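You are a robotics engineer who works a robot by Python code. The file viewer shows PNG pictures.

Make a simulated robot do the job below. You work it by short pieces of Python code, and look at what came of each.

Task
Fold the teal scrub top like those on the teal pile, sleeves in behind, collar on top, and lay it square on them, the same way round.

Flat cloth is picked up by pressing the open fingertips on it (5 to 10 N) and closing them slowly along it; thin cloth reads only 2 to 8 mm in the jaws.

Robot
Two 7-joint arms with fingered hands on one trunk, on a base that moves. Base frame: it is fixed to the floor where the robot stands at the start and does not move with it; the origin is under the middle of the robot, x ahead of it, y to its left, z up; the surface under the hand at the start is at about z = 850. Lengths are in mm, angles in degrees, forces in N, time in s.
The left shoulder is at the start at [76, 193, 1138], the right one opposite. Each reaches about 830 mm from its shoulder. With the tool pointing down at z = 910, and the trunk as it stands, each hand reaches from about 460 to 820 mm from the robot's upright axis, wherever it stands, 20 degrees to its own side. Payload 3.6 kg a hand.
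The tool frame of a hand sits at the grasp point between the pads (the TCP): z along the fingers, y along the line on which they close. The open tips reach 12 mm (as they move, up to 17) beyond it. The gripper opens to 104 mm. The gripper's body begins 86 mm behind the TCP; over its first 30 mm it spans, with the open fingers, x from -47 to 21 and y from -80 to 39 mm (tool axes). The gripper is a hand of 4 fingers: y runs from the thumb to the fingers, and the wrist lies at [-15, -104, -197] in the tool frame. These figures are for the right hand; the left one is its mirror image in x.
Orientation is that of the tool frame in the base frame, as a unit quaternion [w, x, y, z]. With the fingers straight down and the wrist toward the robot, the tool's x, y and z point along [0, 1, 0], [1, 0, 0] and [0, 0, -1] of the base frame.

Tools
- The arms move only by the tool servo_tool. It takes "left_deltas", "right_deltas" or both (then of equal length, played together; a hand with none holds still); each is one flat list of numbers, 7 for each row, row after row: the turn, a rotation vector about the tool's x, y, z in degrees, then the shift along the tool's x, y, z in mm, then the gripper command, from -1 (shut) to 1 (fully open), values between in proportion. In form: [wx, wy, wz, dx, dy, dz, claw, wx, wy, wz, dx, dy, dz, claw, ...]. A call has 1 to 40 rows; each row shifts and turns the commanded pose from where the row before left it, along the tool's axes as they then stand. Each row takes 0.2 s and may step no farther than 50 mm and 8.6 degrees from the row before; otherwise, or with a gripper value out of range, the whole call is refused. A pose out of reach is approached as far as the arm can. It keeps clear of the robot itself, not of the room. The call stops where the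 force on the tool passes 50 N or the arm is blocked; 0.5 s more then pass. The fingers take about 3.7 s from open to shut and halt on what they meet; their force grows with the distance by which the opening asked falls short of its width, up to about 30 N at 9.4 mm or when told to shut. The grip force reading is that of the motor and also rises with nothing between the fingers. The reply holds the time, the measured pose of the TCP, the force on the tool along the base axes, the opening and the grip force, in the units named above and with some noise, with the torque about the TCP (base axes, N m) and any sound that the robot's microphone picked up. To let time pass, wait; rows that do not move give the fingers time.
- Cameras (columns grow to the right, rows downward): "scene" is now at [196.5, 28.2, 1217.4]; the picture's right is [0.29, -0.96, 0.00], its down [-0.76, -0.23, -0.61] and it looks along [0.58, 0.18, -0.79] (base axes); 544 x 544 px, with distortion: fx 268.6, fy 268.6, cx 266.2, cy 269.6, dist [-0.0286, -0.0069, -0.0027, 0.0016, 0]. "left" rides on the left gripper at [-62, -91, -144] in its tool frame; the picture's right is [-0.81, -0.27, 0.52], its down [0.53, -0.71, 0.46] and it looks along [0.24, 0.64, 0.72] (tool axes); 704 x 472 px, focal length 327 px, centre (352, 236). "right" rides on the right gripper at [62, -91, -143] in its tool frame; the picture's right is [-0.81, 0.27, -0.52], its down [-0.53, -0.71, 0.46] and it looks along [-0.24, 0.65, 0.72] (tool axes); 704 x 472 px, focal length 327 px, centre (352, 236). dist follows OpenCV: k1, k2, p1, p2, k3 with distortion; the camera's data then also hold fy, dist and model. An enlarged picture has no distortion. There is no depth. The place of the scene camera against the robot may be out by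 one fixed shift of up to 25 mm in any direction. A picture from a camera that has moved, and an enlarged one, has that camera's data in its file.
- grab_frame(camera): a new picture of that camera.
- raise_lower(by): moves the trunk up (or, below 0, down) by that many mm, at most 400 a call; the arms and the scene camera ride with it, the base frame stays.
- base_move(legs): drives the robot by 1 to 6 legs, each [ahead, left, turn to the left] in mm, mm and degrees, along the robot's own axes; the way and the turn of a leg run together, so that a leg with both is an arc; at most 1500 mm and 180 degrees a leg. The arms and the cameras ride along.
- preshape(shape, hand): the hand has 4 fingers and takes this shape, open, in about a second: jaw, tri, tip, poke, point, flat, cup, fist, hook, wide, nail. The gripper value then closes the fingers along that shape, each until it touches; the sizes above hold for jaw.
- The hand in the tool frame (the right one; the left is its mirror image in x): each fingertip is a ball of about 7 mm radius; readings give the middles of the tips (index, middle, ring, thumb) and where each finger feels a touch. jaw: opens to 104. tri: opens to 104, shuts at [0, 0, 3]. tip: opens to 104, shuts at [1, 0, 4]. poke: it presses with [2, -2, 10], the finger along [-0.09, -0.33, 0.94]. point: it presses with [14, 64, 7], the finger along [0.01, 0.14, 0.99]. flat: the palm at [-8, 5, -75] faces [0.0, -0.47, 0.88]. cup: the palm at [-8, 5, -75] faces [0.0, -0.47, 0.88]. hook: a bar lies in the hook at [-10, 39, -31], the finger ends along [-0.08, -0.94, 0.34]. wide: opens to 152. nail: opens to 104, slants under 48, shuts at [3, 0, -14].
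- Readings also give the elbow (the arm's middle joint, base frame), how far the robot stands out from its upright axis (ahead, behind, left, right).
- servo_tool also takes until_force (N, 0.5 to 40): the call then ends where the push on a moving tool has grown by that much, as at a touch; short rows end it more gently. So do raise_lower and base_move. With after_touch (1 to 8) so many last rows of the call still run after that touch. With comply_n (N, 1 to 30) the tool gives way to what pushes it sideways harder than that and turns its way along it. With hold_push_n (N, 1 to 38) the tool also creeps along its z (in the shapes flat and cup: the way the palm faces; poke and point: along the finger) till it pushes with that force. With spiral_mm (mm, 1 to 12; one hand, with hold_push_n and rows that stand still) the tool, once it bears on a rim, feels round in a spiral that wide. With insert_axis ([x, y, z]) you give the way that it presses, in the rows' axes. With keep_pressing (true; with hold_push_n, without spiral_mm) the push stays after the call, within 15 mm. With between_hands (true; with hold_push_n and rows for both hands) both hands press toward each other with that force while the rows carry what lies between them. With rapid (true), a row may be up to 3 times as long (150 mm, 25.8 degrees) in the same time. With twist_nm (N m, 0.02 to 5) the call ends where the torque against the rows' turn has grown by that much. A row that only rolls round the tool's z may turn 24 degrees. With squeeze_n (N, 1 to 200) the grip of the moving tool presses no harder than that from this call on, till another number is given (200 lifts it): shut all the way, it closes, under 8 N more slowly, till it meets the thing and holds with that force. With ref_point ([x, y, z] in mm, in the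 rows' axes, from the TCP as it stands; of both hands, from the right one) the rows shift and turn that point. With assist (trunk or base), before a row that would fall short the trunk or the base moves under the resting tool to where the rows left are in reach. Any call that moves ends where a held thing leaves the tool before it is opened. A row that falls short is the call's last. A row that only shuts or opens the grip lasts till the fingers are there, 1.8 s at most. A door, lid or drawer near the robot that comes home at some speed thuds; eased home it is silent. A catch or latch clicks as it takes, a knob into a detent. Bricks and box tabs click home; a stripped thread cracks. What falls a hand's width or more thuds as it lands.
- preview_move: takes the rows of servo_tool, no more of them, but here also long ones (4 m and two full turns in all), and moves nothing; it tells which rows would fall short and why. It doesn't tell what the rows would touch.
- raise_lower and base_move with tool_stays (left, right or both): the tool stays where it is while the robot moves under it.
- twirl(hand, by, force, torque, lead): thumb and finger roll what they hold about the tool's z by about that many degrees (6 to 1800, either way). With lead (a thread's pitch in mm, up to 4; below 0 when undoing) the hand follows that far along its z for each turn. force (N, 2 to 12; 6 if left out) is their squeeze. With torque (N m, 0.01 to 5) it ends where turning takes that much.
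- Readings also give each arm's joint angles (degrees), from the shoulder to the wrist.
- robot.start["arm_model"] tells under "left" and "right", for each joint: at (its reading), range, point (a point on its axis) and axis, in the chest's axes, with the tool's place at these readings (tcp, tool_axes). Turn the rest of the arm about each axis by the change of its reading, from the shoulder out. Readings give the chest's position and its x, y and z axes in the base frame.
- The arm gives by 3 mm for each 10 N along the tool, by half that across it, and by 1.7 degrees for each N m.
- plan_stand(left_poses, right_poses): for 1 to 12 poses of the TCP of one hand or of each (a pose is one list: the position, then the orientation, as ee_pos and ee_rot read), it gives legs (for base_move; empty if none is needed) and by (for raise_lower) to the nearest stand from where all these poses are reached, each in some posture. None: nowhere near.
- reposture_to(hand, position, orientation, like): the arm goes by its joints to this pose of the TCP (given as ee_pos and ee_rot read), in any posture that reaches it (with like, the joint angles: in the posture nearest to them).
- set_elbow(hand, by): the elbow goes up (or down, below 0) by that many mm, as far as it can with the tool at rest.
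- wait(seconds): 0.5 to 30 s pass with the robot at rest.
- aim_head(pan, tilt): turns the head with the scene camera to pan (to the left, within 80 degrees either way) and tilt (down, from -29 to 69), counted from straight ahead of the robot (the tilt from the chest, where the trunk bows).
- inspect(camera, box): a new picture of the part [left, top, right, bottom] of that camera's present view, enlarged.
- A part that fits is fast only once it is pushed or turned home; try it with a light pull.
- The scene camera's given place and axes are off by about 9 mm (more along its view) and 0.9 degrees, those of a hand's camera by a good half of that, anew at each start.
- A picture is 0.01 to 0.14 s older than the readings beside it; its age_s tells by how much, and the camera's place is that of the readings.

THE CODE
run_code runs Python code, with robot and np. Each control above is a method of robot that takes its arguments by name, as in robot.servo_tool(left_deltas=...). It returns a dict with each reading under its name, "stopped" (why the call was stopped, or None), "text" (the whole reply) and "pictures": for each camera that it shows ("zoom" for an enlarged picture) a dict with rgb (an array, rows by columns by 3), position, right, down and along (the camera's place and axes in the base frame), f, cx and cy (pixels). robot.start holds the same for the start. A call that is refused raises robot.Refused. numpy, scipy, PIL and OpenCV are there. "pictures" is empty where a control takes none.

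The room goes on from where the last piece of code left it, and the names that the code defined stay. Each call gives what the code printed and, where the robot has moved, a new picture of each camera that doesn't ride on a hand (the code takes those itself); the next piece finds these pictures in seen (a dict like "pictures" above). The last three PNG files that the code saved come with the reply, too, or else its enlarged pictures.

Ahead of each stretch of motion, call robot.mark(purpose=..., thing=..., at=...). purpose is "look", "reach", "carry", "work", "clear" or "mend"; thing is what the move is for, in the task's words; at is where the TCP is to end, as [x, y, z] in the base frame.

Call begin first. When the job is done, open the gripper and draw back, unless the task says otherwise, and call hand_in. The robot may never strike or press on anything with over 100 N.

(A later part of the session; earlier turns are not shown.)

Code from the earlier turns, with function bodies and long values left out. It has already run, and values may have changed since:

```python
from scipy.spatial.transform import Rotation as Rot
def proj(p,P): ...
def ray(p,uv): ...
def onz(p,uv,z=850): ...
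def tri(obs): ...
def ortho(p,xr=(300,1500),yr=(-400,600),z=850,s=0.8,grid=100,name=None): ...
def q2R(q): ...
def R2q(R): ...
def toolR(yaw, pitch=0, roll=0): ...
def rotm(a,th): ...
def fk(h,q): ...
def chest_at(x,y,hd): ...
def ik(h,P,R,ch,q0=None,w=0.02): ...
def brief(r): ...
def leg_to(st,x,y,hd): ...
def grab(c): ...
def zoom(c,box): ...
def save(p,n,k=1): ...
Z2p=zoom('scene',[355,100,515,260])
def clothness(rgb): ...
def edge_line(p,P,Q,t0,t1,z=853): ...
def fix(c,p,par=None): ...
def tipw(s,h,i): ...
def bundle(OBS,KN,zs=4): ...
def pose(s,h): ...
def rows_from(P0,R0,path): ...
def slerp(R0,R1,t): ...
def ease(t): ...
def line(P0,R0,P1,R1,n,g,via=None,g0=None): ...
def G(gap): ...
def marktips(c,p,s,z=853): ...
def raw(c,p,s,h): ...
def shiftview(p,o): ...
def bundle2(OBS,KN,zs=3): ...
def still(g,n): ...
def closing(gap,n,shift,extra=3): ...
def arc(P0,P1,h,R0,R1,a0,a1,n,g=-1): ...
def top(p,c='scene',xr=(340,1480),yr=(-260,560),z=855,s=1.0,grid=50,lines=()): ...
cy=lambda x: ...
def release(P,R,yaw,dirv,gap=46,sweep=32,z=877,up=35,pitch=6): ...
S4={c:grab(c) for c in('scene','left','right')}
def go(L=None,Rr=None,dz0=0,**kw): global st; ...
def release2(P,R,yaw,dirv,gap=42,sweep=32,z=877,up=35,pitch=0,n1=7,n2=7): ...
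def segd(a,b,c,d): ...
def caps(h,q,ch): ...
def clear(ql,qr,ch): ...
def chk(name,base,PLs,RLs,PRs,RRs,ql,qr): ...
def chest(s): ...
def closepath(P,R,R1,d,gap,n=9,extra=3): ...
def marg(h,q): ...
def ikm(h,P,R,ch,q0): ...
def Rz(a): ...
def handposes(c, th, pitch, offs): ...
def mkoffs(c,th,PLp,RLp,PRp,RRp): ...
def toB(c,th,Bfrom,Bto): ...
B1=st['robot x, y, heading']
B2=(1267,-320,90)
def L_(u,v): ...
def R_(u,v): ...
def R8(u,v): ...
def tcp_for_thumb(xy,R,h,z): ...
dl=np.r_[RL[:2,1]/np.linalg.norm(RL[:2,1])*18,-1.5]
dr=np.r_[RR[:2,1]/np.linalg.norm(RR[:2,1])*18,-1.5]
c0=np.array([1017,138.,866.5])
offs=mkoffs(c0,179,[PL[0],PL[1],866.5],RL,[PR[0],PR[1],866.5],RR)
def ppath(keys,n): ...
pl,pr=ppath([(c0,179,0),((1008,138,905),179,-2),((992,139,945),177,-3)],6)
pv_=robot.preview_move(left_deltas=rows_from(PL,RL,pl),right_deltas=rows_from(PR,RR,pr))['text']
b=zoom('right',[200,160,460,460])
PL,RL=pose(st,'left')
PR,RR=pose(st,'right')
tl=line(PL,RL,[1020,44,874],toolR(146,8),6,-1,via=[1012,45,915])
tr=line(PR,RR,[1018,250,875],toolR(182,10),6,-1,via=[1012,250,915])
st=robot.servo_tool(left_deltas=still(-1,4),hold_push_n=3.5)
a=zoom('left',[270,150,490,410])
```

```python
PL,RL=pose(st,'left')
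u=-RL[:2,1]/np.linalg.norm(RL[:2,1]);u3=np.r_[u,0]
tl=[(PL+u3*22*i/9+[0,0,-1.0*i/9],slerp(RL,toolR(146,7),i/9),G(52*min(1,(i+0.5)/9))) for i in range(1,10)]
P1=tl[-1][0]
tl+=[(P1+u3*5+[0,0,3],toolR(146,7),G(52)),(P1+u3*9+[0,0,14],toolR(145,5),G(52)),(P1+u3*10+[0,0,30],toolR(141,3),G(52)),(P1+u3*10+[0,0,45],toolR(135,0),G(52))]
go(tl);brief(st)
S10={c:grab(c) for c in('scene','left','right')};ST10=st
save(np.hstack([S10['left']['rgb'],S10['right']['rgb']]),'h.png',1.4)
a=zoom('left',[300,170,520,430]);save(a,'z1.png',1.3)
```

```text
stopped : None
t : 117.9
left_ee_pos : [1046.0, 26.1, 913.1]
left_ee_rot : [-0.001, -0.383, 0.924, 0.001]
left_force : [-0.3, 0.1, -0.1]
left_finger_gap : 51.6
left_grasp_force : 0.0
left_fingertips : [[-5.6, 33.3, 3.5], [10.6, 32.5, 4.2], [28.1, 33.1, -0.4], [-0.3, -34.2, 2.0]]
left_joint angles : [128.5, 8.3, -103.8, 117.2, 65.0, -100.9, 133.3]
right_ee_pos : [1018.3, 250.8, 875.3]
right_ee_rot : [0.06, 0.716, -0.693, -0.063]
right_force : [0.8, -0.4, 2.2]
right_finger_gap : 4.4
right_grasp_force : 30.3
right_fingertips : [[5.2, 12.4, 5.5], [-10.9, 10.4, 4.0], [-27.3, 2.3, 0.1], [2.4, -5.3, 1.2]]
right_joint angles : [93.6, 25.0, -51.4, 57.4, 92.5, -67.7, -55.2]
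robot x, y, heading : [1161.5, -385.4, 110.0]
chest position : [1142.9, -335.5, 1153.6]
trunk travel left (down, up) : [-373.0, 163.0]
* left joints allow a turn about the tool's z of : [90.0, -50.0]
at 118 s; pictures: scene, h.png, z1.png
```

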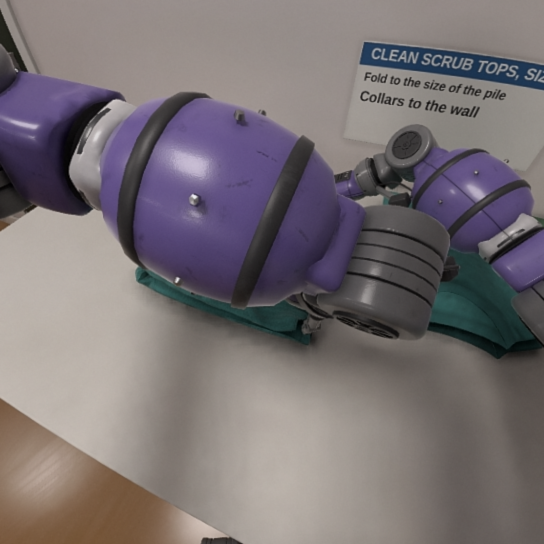

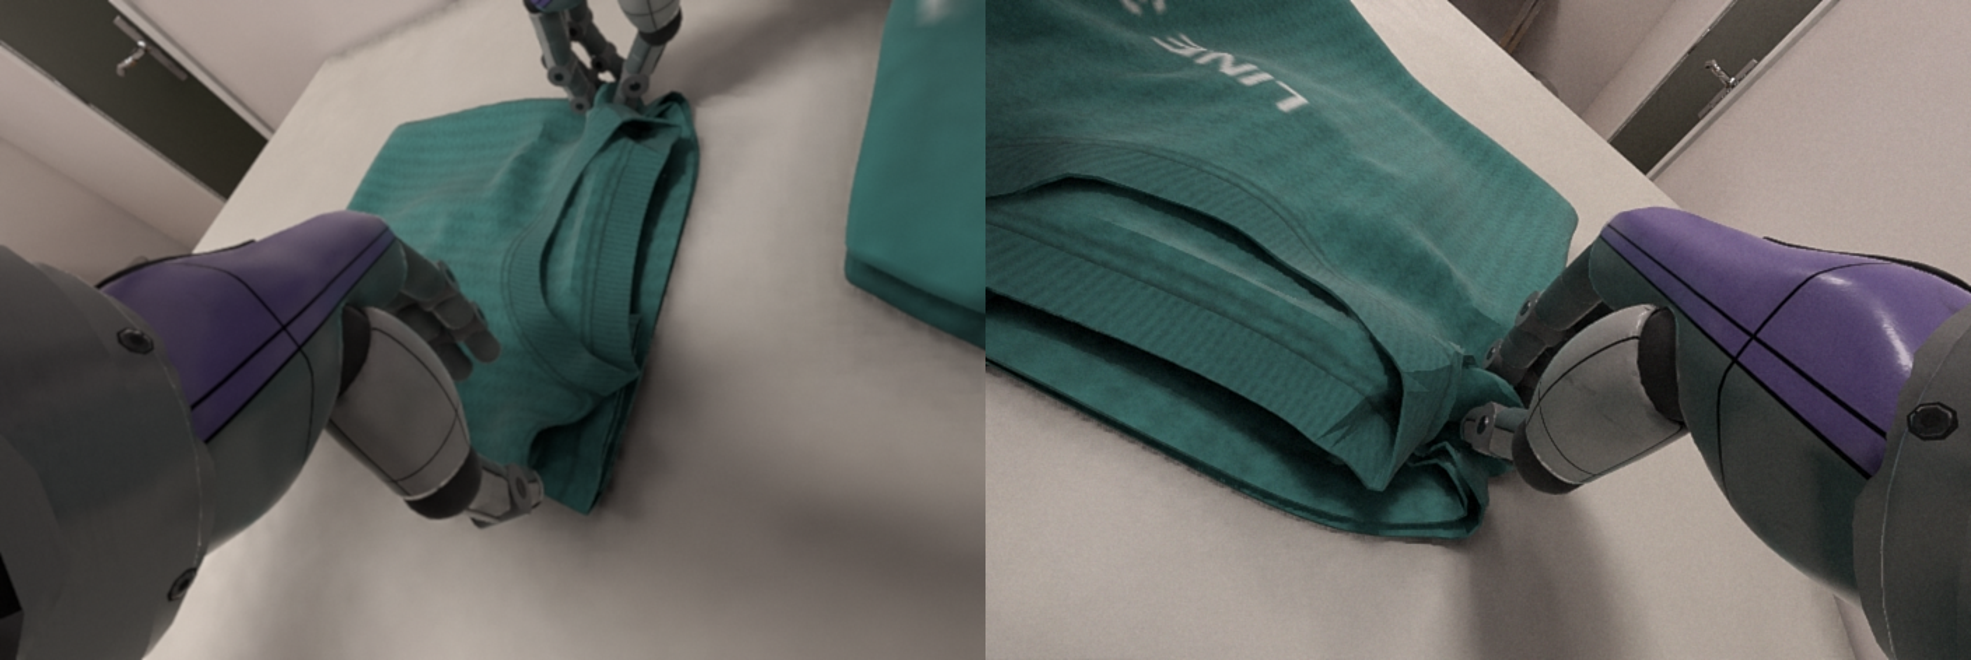

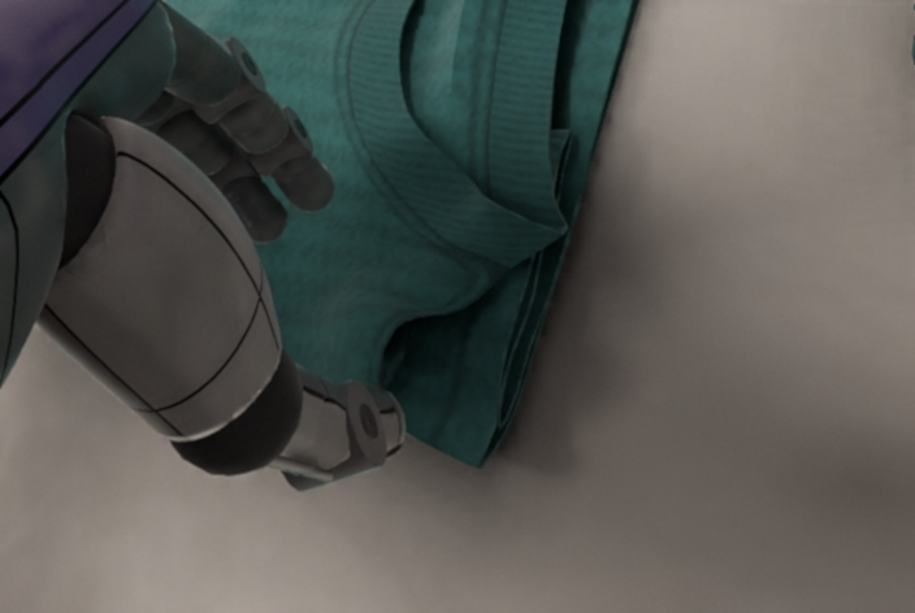

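```python
lp=fix('left',S10['left'])
print(onz(lp,np.array([587,515])/1.4,858),onz(lp,np.array([640,375])/1.4,866),onz(lp,np.array([655,330])/1.4,854))
PL,RL=pose(st,'left');PR,RR=pose(st,'right')
tl=line(PL,RL,[1030,28,905],toolR(-1,-5),21,G(52))
def handposes2(c,th,pl_,pr_):
    out=[]
    for (o,R),p in zip(offs,(pl_,pr_)):
        out.append((np.array(c,float)+Rz(th)@o,Rz(th)@Rot.from_euler('y',-p,degrees=True).as_matrix()@R,-1))
    return out
c0=np.array([1010,138,868.]);offs=mkoffs(c0,179,[1000,28,868],toolR(-1,-10),[1018,250,868],RR)
keysA=[((1010,138,868),179,0,0),((990,139,945),177,8,-3),((978,150,1060),165,25,8),((972,185,1160),140,45,20),((970,226,1215),108.5,55,25)]
keysC=[((1297,455,1190),88.5,65,30),((1297,400,1080),88.5,55,22),((1297,290,975),88.5,35,10),((1297,170,900),88.5,10,0)]
keys=keysA+[(*toB(c,th,B2,B1),p,q) for c,th,p,q in keysC]
pl=[tl[6],tl[13],tl[-1]];pr=[(PR,RR,-1)]*3
for c,th,p,q in keys:
    a,b=handposes2(c,th,p,q);pl.append(a);pr.append(b)
print(robot.preview_move(left_deltas=rows_from(PL,RL,pl),right_deltas=rows_from(PR,RR,pr))['text'])
ch=chest(st);ql=np.array([95,15,-75,110,75,-75,-15.]);qr=np.array(st['right_joint angles'])
for a,b in zip(pl[2:],pr[2:]):
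    ql,e1=ikm('left',a[0],a[1],ch,ql);qr,e2=ikm('right',b[0],b[1],ch,qr);print(np.round(ql).astype(int),round(e1),np.round(qr).astype(int),round(e2),round(clear(ql,qr,ch)))
```

```text
[1073.53725856    4.68034725  858.        ] [1080.50755802   70.83024761  866.        ] [1076.12173944  100.13962827  854.        ]
every row is in reach
left fingertips at the last pose, as now bent (base frame): [[919.0, 29.0, 885.0], [935.0, 34.0, 885.0], [951.0, 38.0, 889.0], [905.0, 90.0, 910.0]]
right fingertips at the last pose, as now bent (base frame): [[1121.0, 126.0, 897.0], [1137.0, 129.0, 897.0], [1154.0, 128.0, 900.0], [1129.0, 110.0, 898.0]]
[ 96  25 -65 100  93 -83 -42] 0 [ 94  25 -51  58  92 -68 -55] 0 107
[ 95  27 -68  99  88 -83 -45] 0 [ 93  25 -51  57  92 -67 -56] 0 124
[109  27 -71  99  95 -91 -42] 0 [102  24 -53  59  90 -72 -44] 0 116
[141  22 -93  92 111 -93 -56] 0 [105  31 -47  74  88 -68 -25] 0 111
[153  18 -97  83 103 -98 -88] 0 [105  39 -40  95  63 -65  11] 0 103
[ 148   20  -88   70   90  -92 -131] 0 [111  34 -43 107  31 -89  43] 0 97
[ 140   -1  -92   23   86  -72 -156] 0 [111  25 -48  77  23 -63  37] 0 91
[ 135   15  -96   58   85  -75 -136] 0 [ 99  32 -49  94  22 -70  45] 0 94
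[ 131   22  -99   78   94  -83 -126] 0 [ 86  42 -51 116  24 -81  54] 0 103
[ 125   24 -101   86  110  -90 -122] 0 [ 74  50 -54 135  25 -89  64] 0 117
at 118 s; pictures: scene
```

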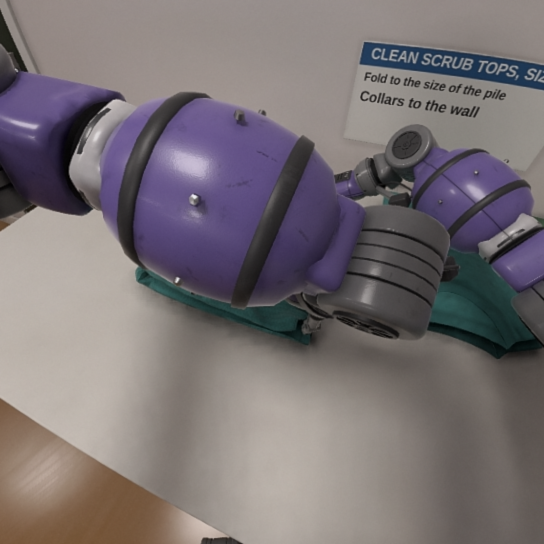

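```python
robot.mark(purpose='mend',thing='grip hem and shoulder of the folded teal scrub top together',at=[1031,27,867])
PL,RL=pose(st,'left')
tl=line(PL,RL,[1031,27,902],toolR(-1,-4),21,G(52))+[(np.array([1031,27,z]),toolR(-1,-4),G(52)) for z in(893,884,877)]
go(tl);print(st['stopped'],st['left_ee_pos'],st['left_force'])
st=robot.servo_tool(left_deltas=still(G(52),8),hold_push_n=9);brief(st);print(st['left_wrist_torque'])
a=zoom('left',[270,150,490,410]);b=zoom('scene',[230,260,350,380])
save(a,'z1.png',1.3);save(b,'z2.png',1.5)
```

```text
None [1030.6, 27.2, 876.9] [-0.2, -0.1, -0.1]
stopped : None
t : 125.2
left_ee_pos : [1030.7, 27.4, 867.0]
left_ee_rot : [-0.025, 0.712, 0.702, -0.02]
left_force : [-1.2, -0.6, 9.9]
left_finger_gap : 51.6
left_grasp_force : 0.0
left_fingertips : [[-5.6, 33.3, 3.5], [11.3, 32.0, 4.1], [28.1, 33.1, -0.4], [0.1, -34.5, 2.7]]
left_joint angles : [120.9, 28.4, -103.8, 99.1, 114.7, -52.6, -51.9]
right_ee_pos : [1018.3, 250.4, 875.2]
right_ee_rot : [0.06, 0.716, -0.692, -0.062]
right_force : [0.3, 0.0, 1.7]
right_finger_gap : 4.4
right_grasp_force : 30.6
right_fingertips : [[5.2, 12.4, 5.5], [-10.9, 10.4, 4.0], [-27.3, 2.3, 0.1], [0.9, -4.9, 0.7]]
right_joint angles : [94.5, 25.6, -52.8, 57.8, 93.6, -67.2, -54.8]
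robot x, y, heading : [1161.5, -385.4, 110.0]
chest position : [1142.7, -335.5, 1150.7]
trunk travel left (down, up) : [-373.0, 163.0]
* left_mean force : [-0.45, -0.57, 6.13]
* right_mean force : [0.35, -0.1, 1.78]
* left joints allow a turn about the tool's z of : [140.0, -30.0]
[0.01, -0.17, 0.04]
at 125 s; pictures: scene, z1.png, z2.png
```

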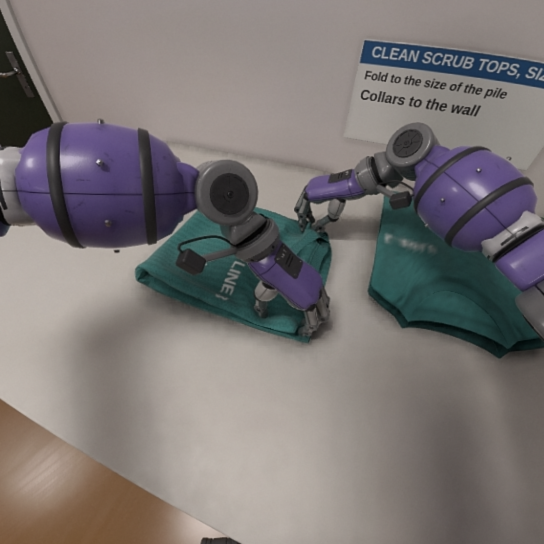

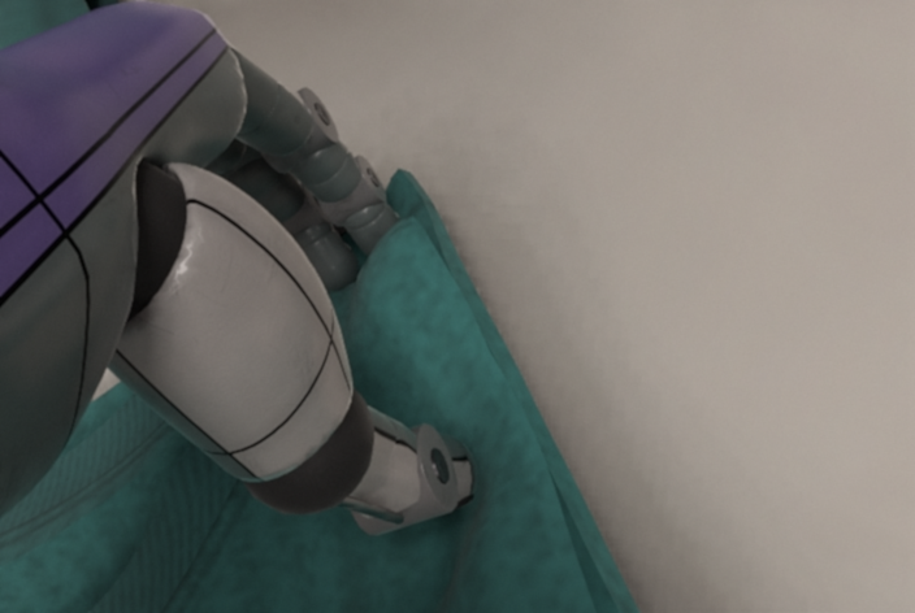

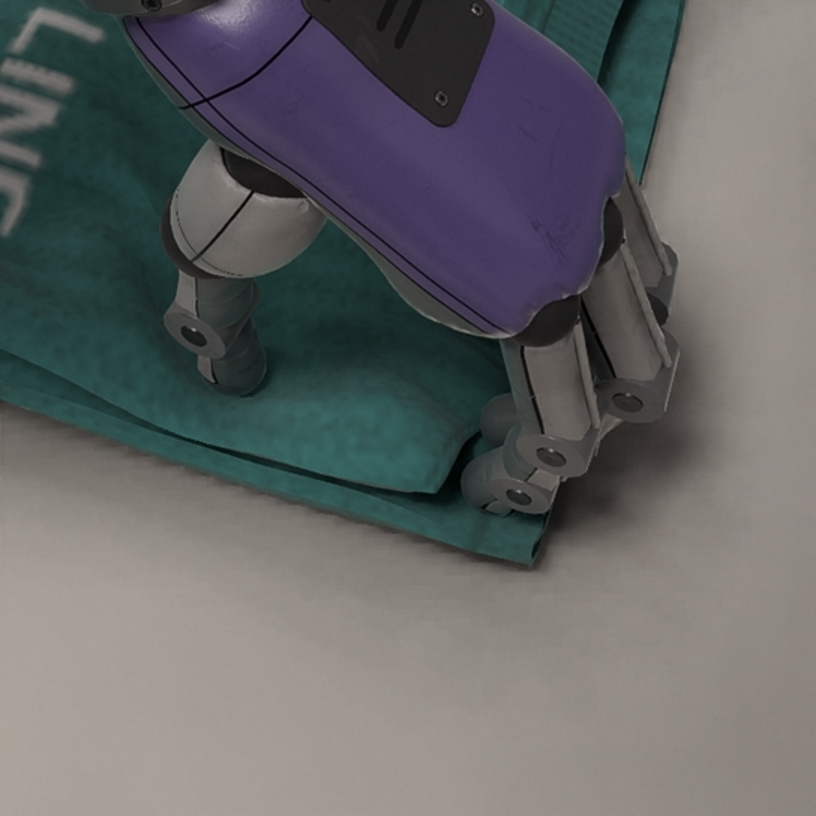

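```python
PL,RL=pose(st,'left')
tl=[(PL+np.array([-18.5,0.3,-0.5])*i/7,slerp(RL,toolR(-1,-9),i/7),G(52-32*i/7)) for i in range(1,8)]
go(tl,hold_push_n=9);print(st['stopped'],st['left_ee_pos'],st['left_force'],st['left_wrist_torque'],st['left_finger_gap'],st['left_fingertips'])
a=zoom('left',[270,170,470,400]);b=zoom('scene',[235,270,335,370])
save(a,'z1.png',1.3);save(b,'z2.png',1.5)
```

```text
None [1012.6, 28.1, 865.8] [1.1, -0.2, 8.2] [0.0, -0.19, -0.03] 20.0 [[-6.2, 13.1, 3.0], [11.1, 16.4, 1.5], [28.0, 15.3, 1.0], [0.3, -9.5, 0.6]]
at 127 s; pictures: scene, z1.png, z2.png
```

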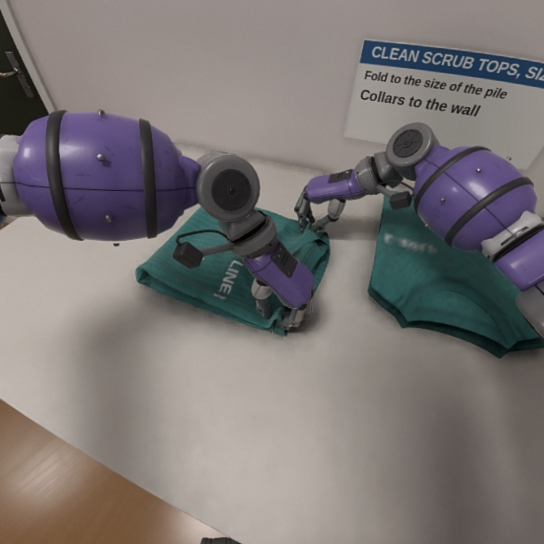

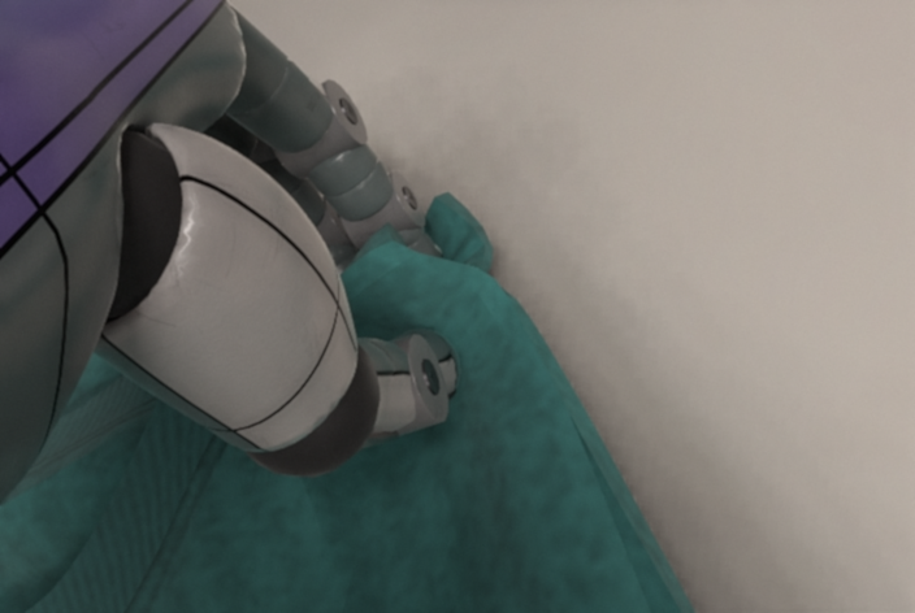

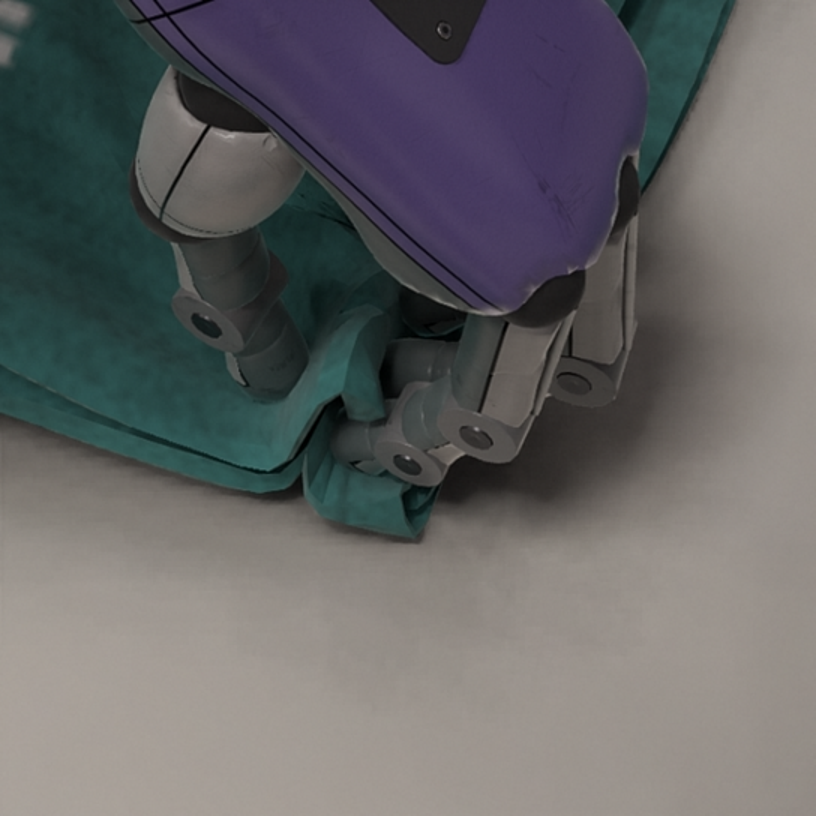

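```python
PL,RL=pose(st,'left')
tl=[(PL+np.array([-8,0.1,0])*i/4,slerp(RL,toolR(-1,-11),i/4),G(20-20*i/4)) for i in range(1,5)];tl+=[tl[-1]]*3
go(tl,hold_push_n=9);print(st['stopped'],st['left_ee_pos'],st['left_force'],st['left_finger_gap'],st['left_grasp_force'],st['left_fingertips'])
b=zoom('scene',[235,270,335,370]);save(b,'z2.png',1.5)
robot.mark(purpose='carry',thing='folded teal scrub top to the teal pile',at=[1190,170,900])
PL,RL=pose(st,'left');PR,RR=pose(st,'right');GL0,GR0=PL.copy(),PR.copy()
c0=np.array([1010,138,868.]);offs=mkoffs(c0,179,[PL[0],PL[1],868],RL,[PR[0],PR[1],868],RR)
def ppath2(keys,n,ez=ease):
    from scipy.interpolate import PchipInterpolator
    K=np.array([np.r_[c,th,p,q] for c,th,p,q in keys]);d=np.r_[0,np.cumsum(np.linalg.norm(np.diff(K,axis=0)*[1,1,1,3,2,2],axis=1))]
    f=PchipInterpolator(d/d[-1],K);pl=[];pr=[]
    for i in range(1,n+1):
        k=f(ez(i/n));a,b=handposes2(k[:3],k[3],k[4],k[5]);pl.append(a);pr.append(b)
    return pl,pr
pl,pr=ppath2([(c0,179,0,0),((1002,138,910),179,4,-1),((988,139,955),177,9,-2)],6)
st=robot.servo_tool(left_deltas=rows_from(PL-[0,0,5],RL,pl),right_deltas=rows_from(PR-[0,0,1],RR,pr));brief(st)
save(np.hstack([grab('left')['rgb'],grab('right')['rgb']]),'h.png',1.4)
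save(zoom('scene',[120,160,380,420]),'z1.png',1.8)
```

```text
None [1005.1, 27.9, 866.4] [1.7, -0.4, 9.9] 10.4 29.3 [[-1.8, 10.6, 2.6], [11.4, 12.2, 2.9], [27.9, 9.6, 1.1], [1.1, -6.3, 0.7]]
stopped : None
t : 131.1
left_ee_pos : [977.6, 29.3, 955.3]
left_ee_rot : [-0.125, 0.712, 0.68, -0.125]
left_force : [-0.4, 1.2, -0.6]
left_finger_gap : 4.4
left_grasp_force : 30.1
left_fingertips : [[-6.3, 11.7, 3.5], [12.0, 10.3, 4.3], [27.6, 6.8, 0.9], [-1.5, -7.4, 1.9]]
left_joint angles : [136.2, 26.9, -103.7, 99.2, 115.5, -70.0, -46.1]
right_ee_pos : [1000.5, 251.4, 955.5]
right_ee_rot : [-0.049, -0.705, 0.706, 0.051]
right_force : [-0.1, -0.2, -0.4]
right_finger_gap : 4.0
right_grasp_force : 29.9
right_fingertips : [[5.2, 12.4, 5.5], [-10.9, 10.4, 4.0], [-27.3, 2.3, 0.1], [2.6, -5.1, 0.3]]
right_joint angles : [103.4, 24.0, -53.2, 59.6, 91.2, -72.7, -43.8]
robot x, y, heading : [1161.5, -385.4, 110.0]
chest position : [1142.5, -334.3, 1148.8]
trunk travel left (down, up) : [-373.0, 163.0]
* left joints allow a turn about the tool's z of : [140.0, -210.0]
* right joints allow a turn about the tool's z of : [160.0, -20.0]
at 132 s; pictures: scene, z2.png, h.png, z1.png
```

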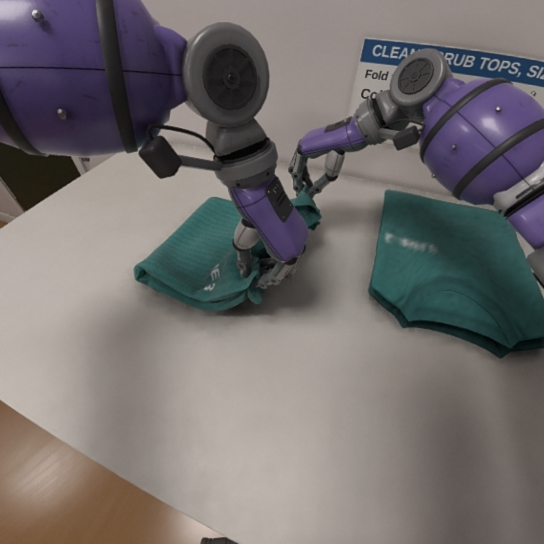

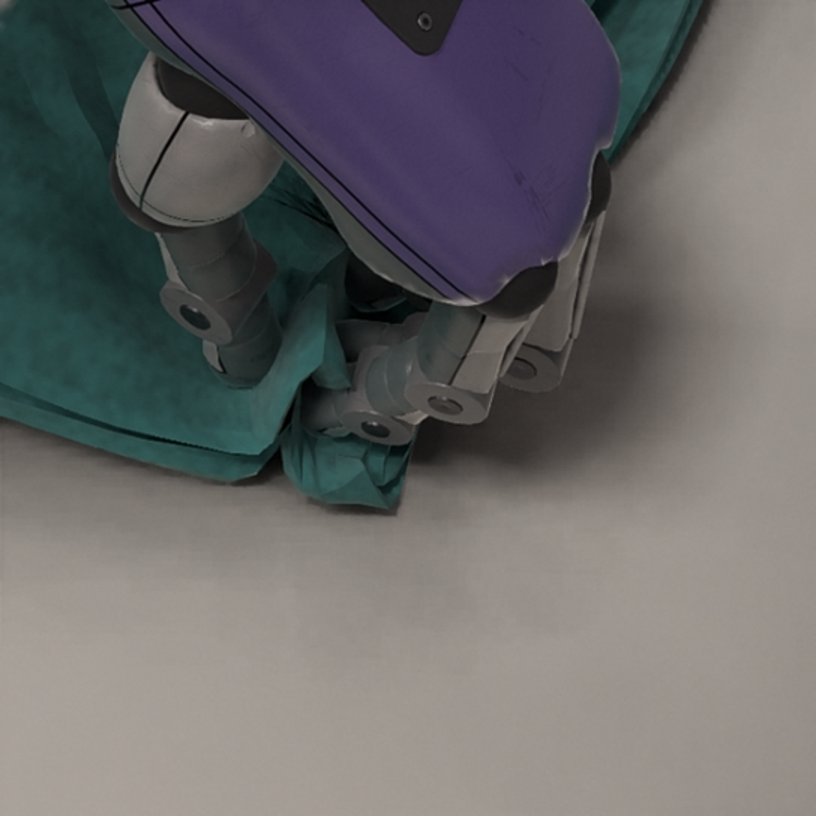

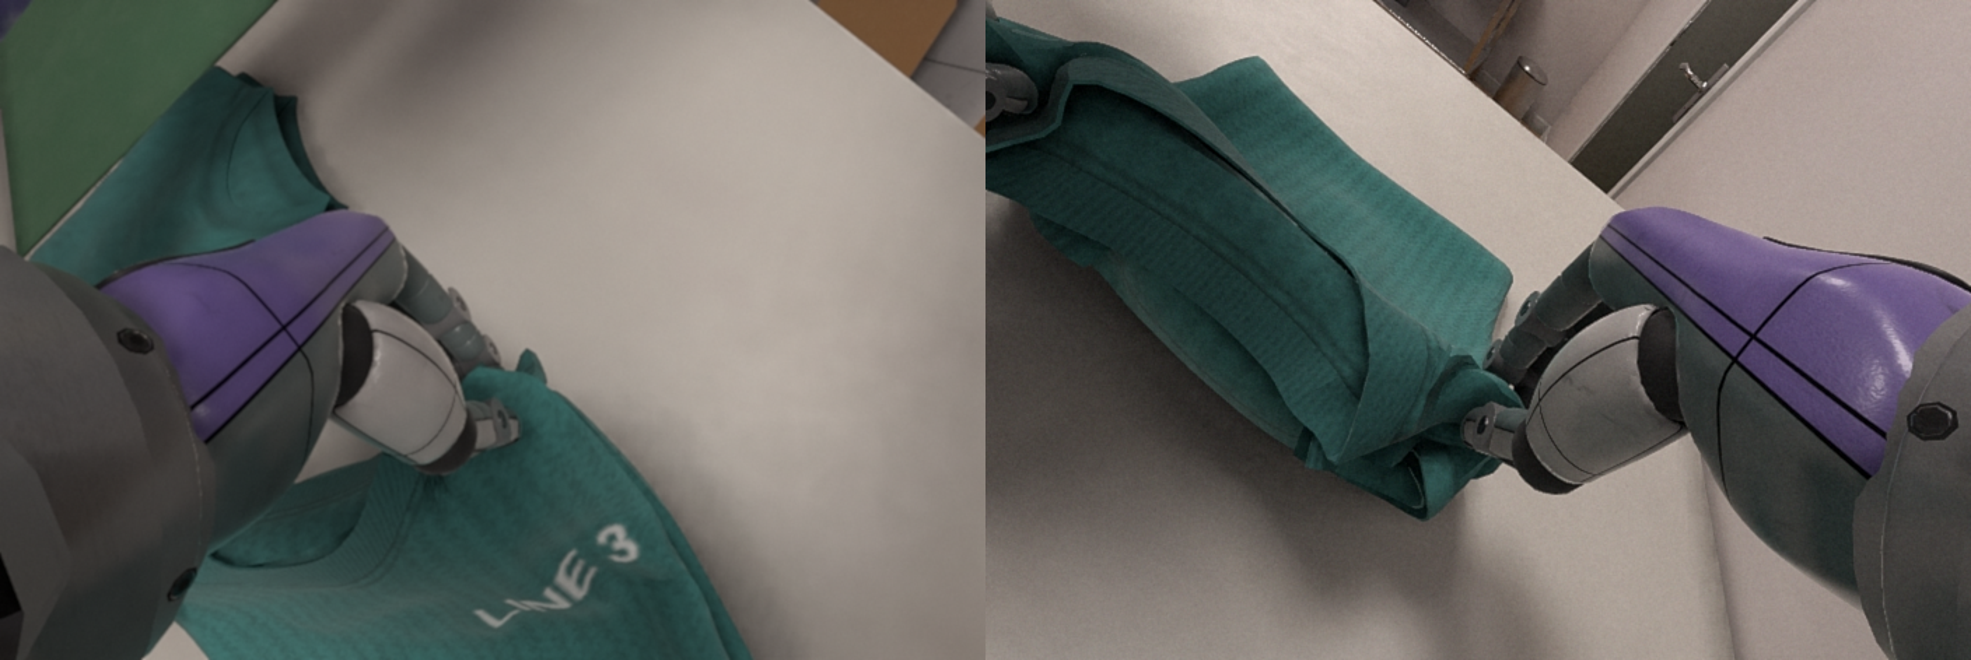

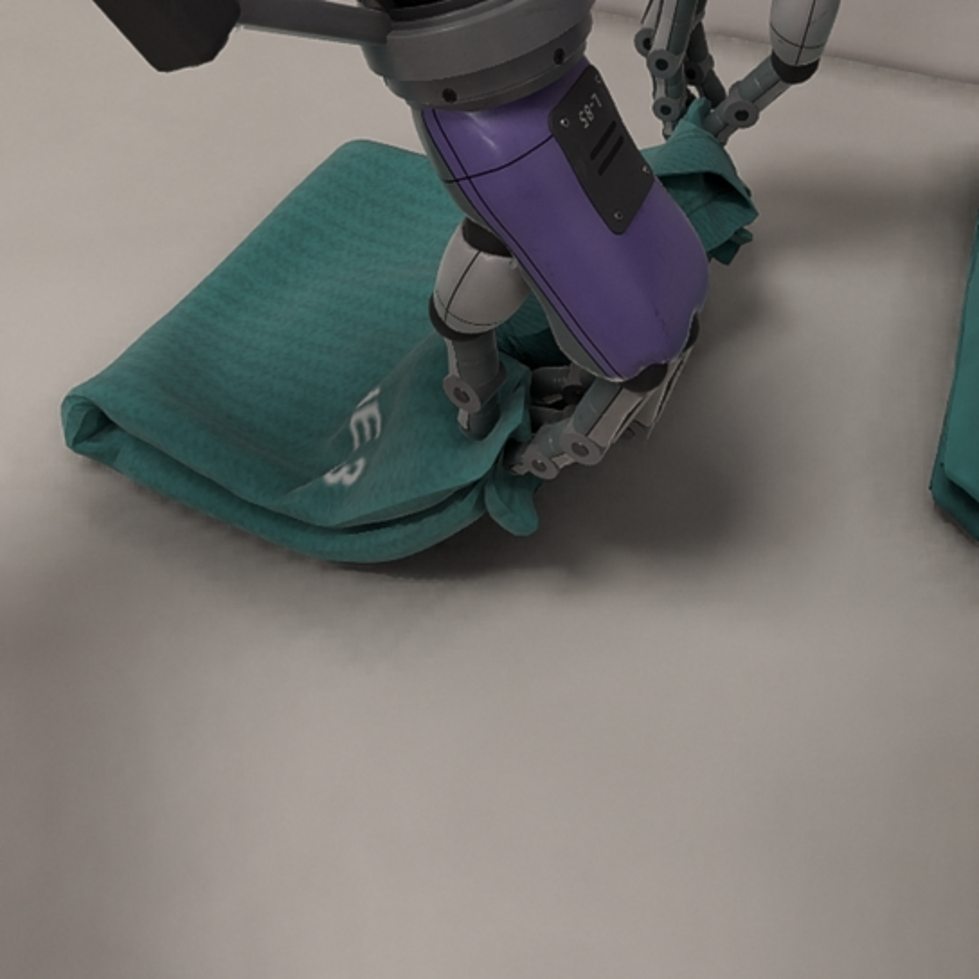

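```python
ZP=zoom('scene',[355,170,544,370]);save(ZP,'z1.png',2)
ims=[top(p,c=c,xr=(1100,1500),yr=(40,520),s=1.6,z=880) for c,p in(('scene',ZP),('scene',Z2p),('scene',S4['scene']))]
save(np.hstack(ims),'o1.png')
```

```text
at 132 s; pictures: z1.png, o1.png
```

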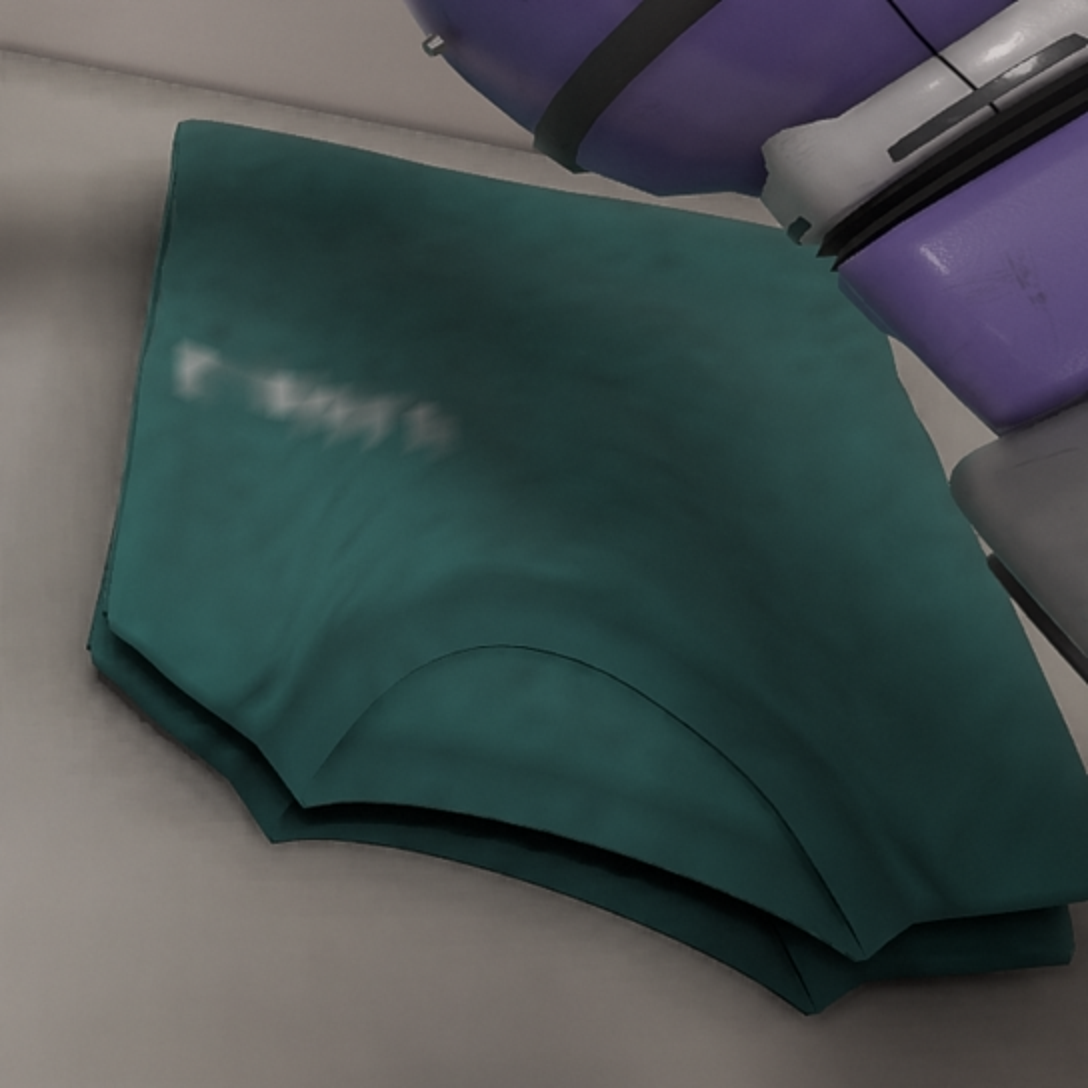

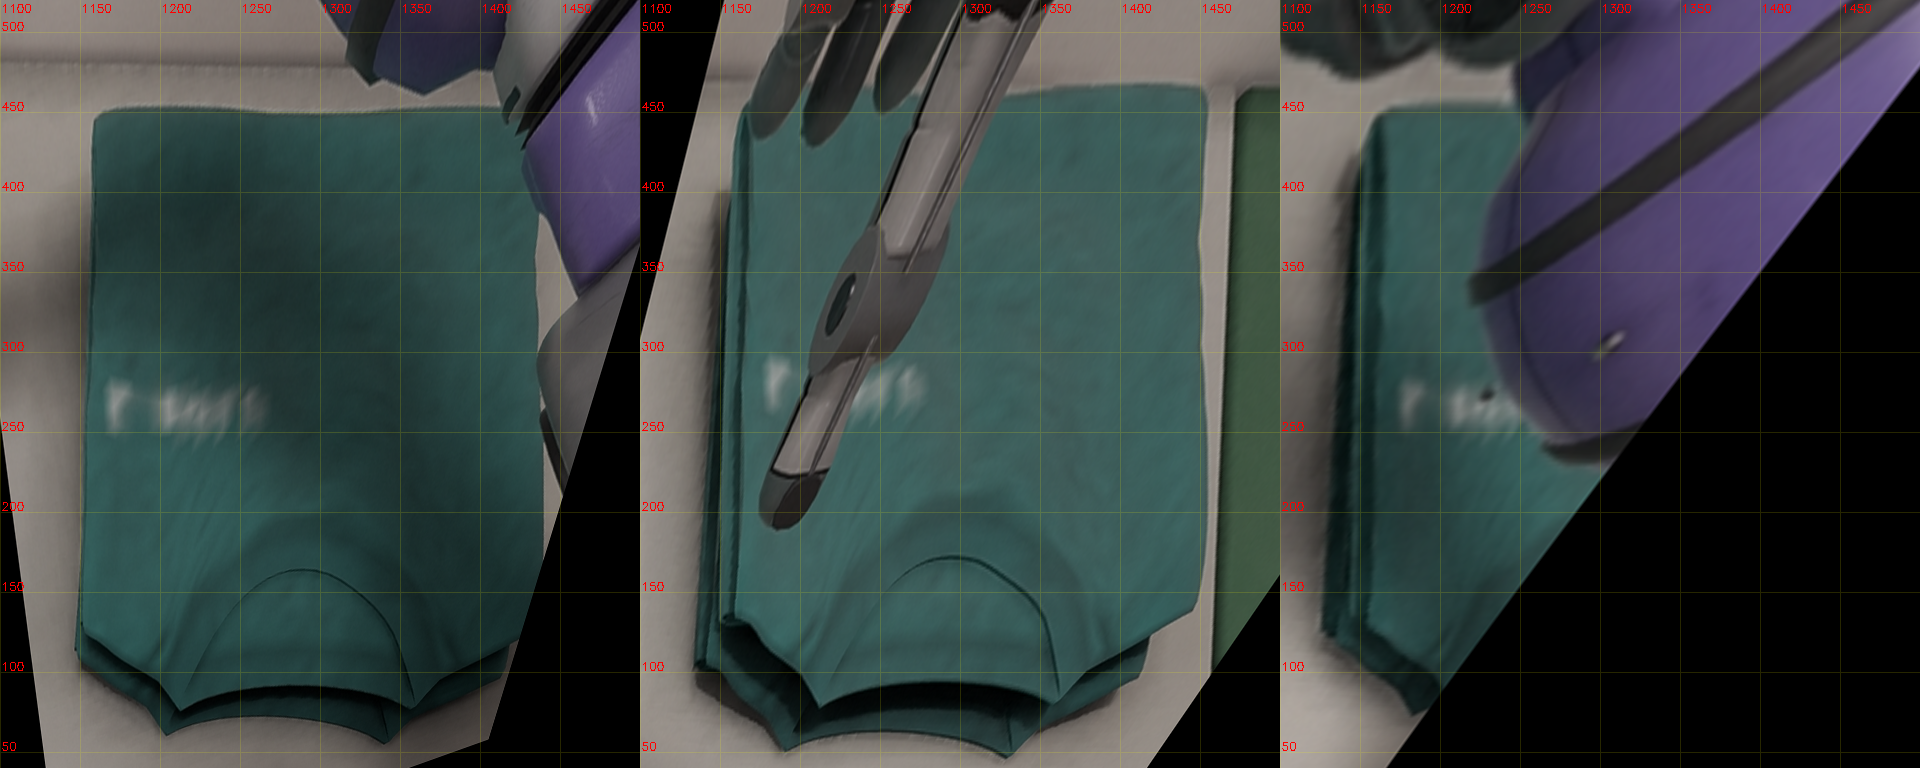

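```python
keysA=[((988,139,955),177,9,-2),((968,150,1060),168,25,8),((965,185,1160),142,43,20),((970,226,1215),109,52,24)]
pl,pr=ppath2(keysA,22,ez=lambda t:0.3*t+0.7*(3*t*t-2*t**3))
PL,RL=pose(st,'left');PR,RR=pose(st,'right')
pv_=robot.preview_move(left_deltas=rows_from(PL,RL,pl),right_deltas=rows_from(PR,RR,pr))['text'];print(pv_)
if pv_.startswith('every'):
    go(pl,pr);brief(st)
save(np.hstack([grab('left')['rgb'],grab('right')['rgb']]),'h.png',1.4)
save(grab('scene'),'z1.png',1.8)
```

```text
every row is in reach
left fingertips at the last pose, as now bent (base frame): [[861.0, 191.0, 1204.0], [876.0, 196.0, 1204.0], [892.0, 201.0, 1210.0], [863.0, 199.0, 1221.0]]
right fingertips at the last pose, as now bent (base frame): [[1067.0, 268.0, 1218.0], [1083.0, 271.0, 1217.0], [1101.0, 269.0, 1217.0], [1077.0, 253.0, 1211.0]]
stopped : None
t : 137.0
left_ee_pos : [865.4, 194.4, 1215.4]
left_ee_rot : [-0.515, 0.841, 0.141, -0.089]
left_force : [0.4, 1.3, -1.2]
left_finger_gap : 2.4
left_grasp_force : 30.1
left_fingertips : [[-6.3, 11.7, 3.5], [9.4, 7.3, 3.1], [28.1, 4.0, 0.1], [-4.5, -7.9, 2.3]]
left_joint angles : [152.9, 18.3, -94.8, 67.6, 97.2, -89.7, -132.1]
right_ee_pos : [1077.2, 257.5, 1214.9]
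right_ee_rot : [-0.04, -0.183, 0.939, 0.288]
right_force : [-0.4, -0.5, -0.1]
right_finger_gap : 3.2
right_grasp_force : 30.2
right_fingertips : [[6.1, 11.7, 4.9], [-8.8, 10.9, 4.7], [-27.3, 2.3, 0.1], [-0.7, -3.1, 0.3]]
right_joint angles : [118.7, 38.4, -52.6, 105.8, 37.6, -85.4, 48.2]
robot x, y, heading : [1161.5, -385.4, 110.0]
chest position : [1142.6, -334.6, 1150.1]
trunk travel left (down, up) : [-373.0, 163.0]
* left joints allow a turn about the tool's z of : [70.0, -290.0]
* right joints allow a turn about the tool's z of : [150.0, -140.0]
at 138 s; pictures: scene, h.png, z1.png
```

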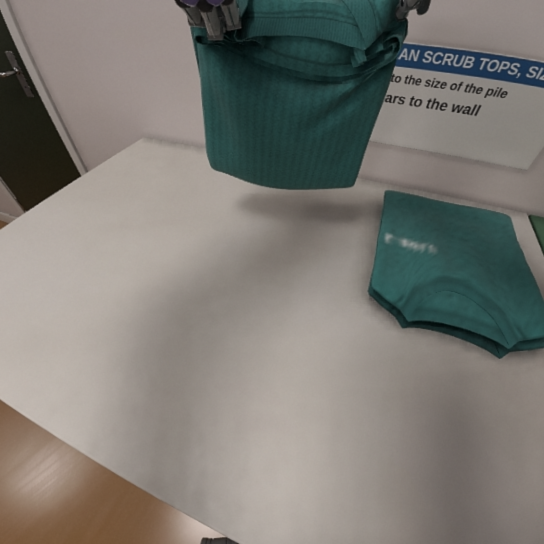

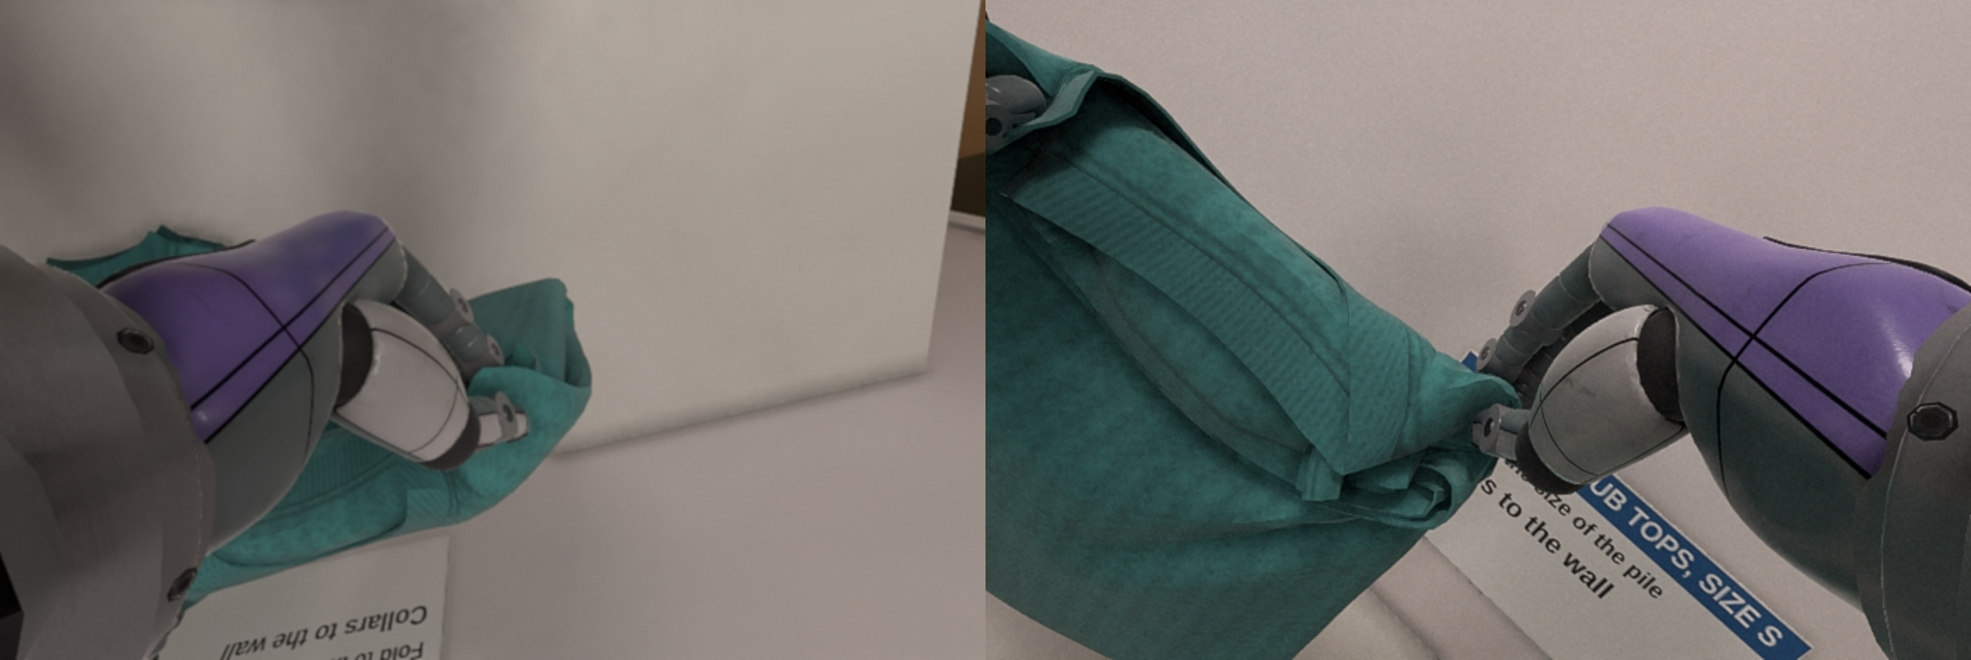

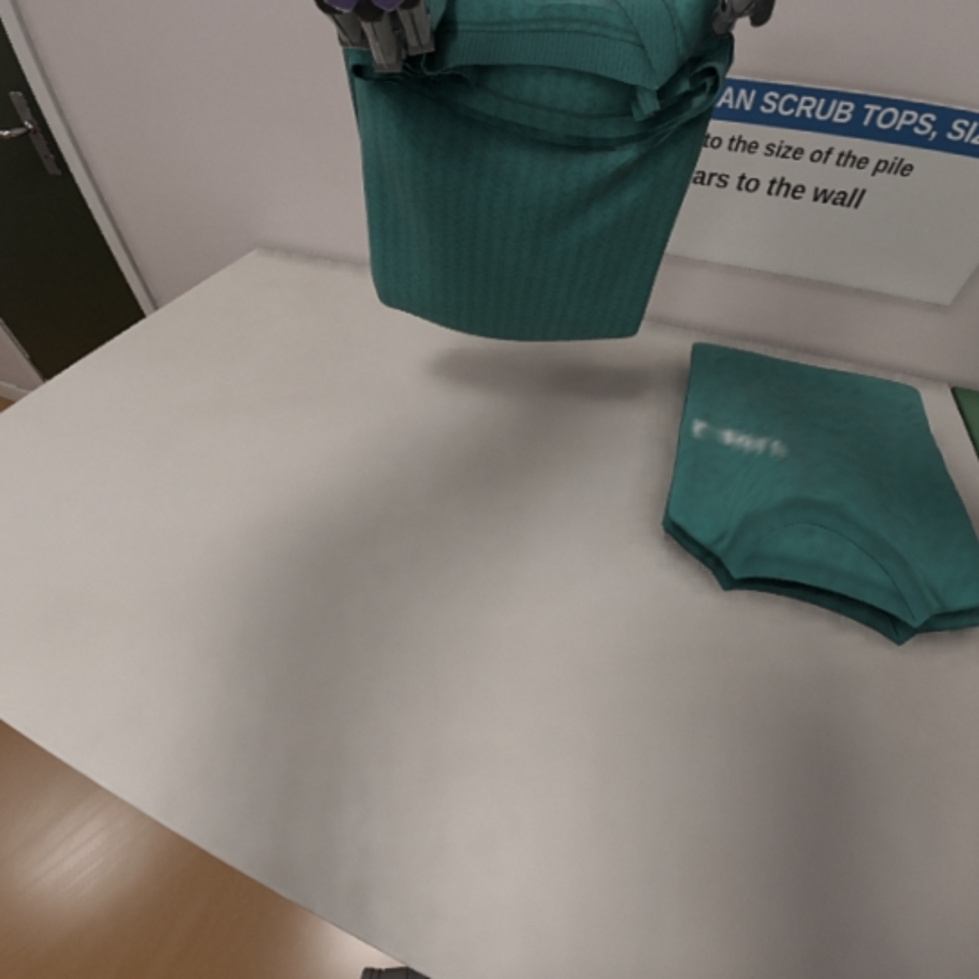

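```python
s=fix('scene',grab('scene'))
def onplane(p,uv,c,th,off=0):
    n=np.array([np.cos(np.radians(th)),np.sin(np.radians(th)),0]);d=ray(p,uv)
    X=p['position']+d*((np.array(c)+n*off-p['position'])@n)/(d@n);return np.round(Rz(-th)@(X-[c[0],c[1],0]),1)
for uv in [(381,301),(510,341),(637,335)]:
    print([onplane(s,np.array(uv)/1.8,(970,226,0),109,o) for o in(-15,0,15)])
lp=fix('left',grab('left'))
print(tri([(s,np.array([381,301])/1.8),(lp,np.array([562,281])/1.4)]))
```

```text
[array([ -15. ,  133.4, 1016.7]), array([   0. ,  136.5, 1008.7]), array([  15. ,  139.7, 1000.8])]
[array([-15. ,  12.1, 977.4]), array([  0. ,  10.9, 968. ]), array([ 15. ,   9.8, 958.6])]
[array([ -15. , -110.6,  986.9]), array([  -0. , -116.1,  977.8]), array([  15. , -121.7,  968.8])]
(array([809.15100243, 234.08171108, 976.80907211]), [array([-0.1,  0. ]), array([-0.1,  0.2])])
at 138 s; pictures: none, as the robot has not moved
```

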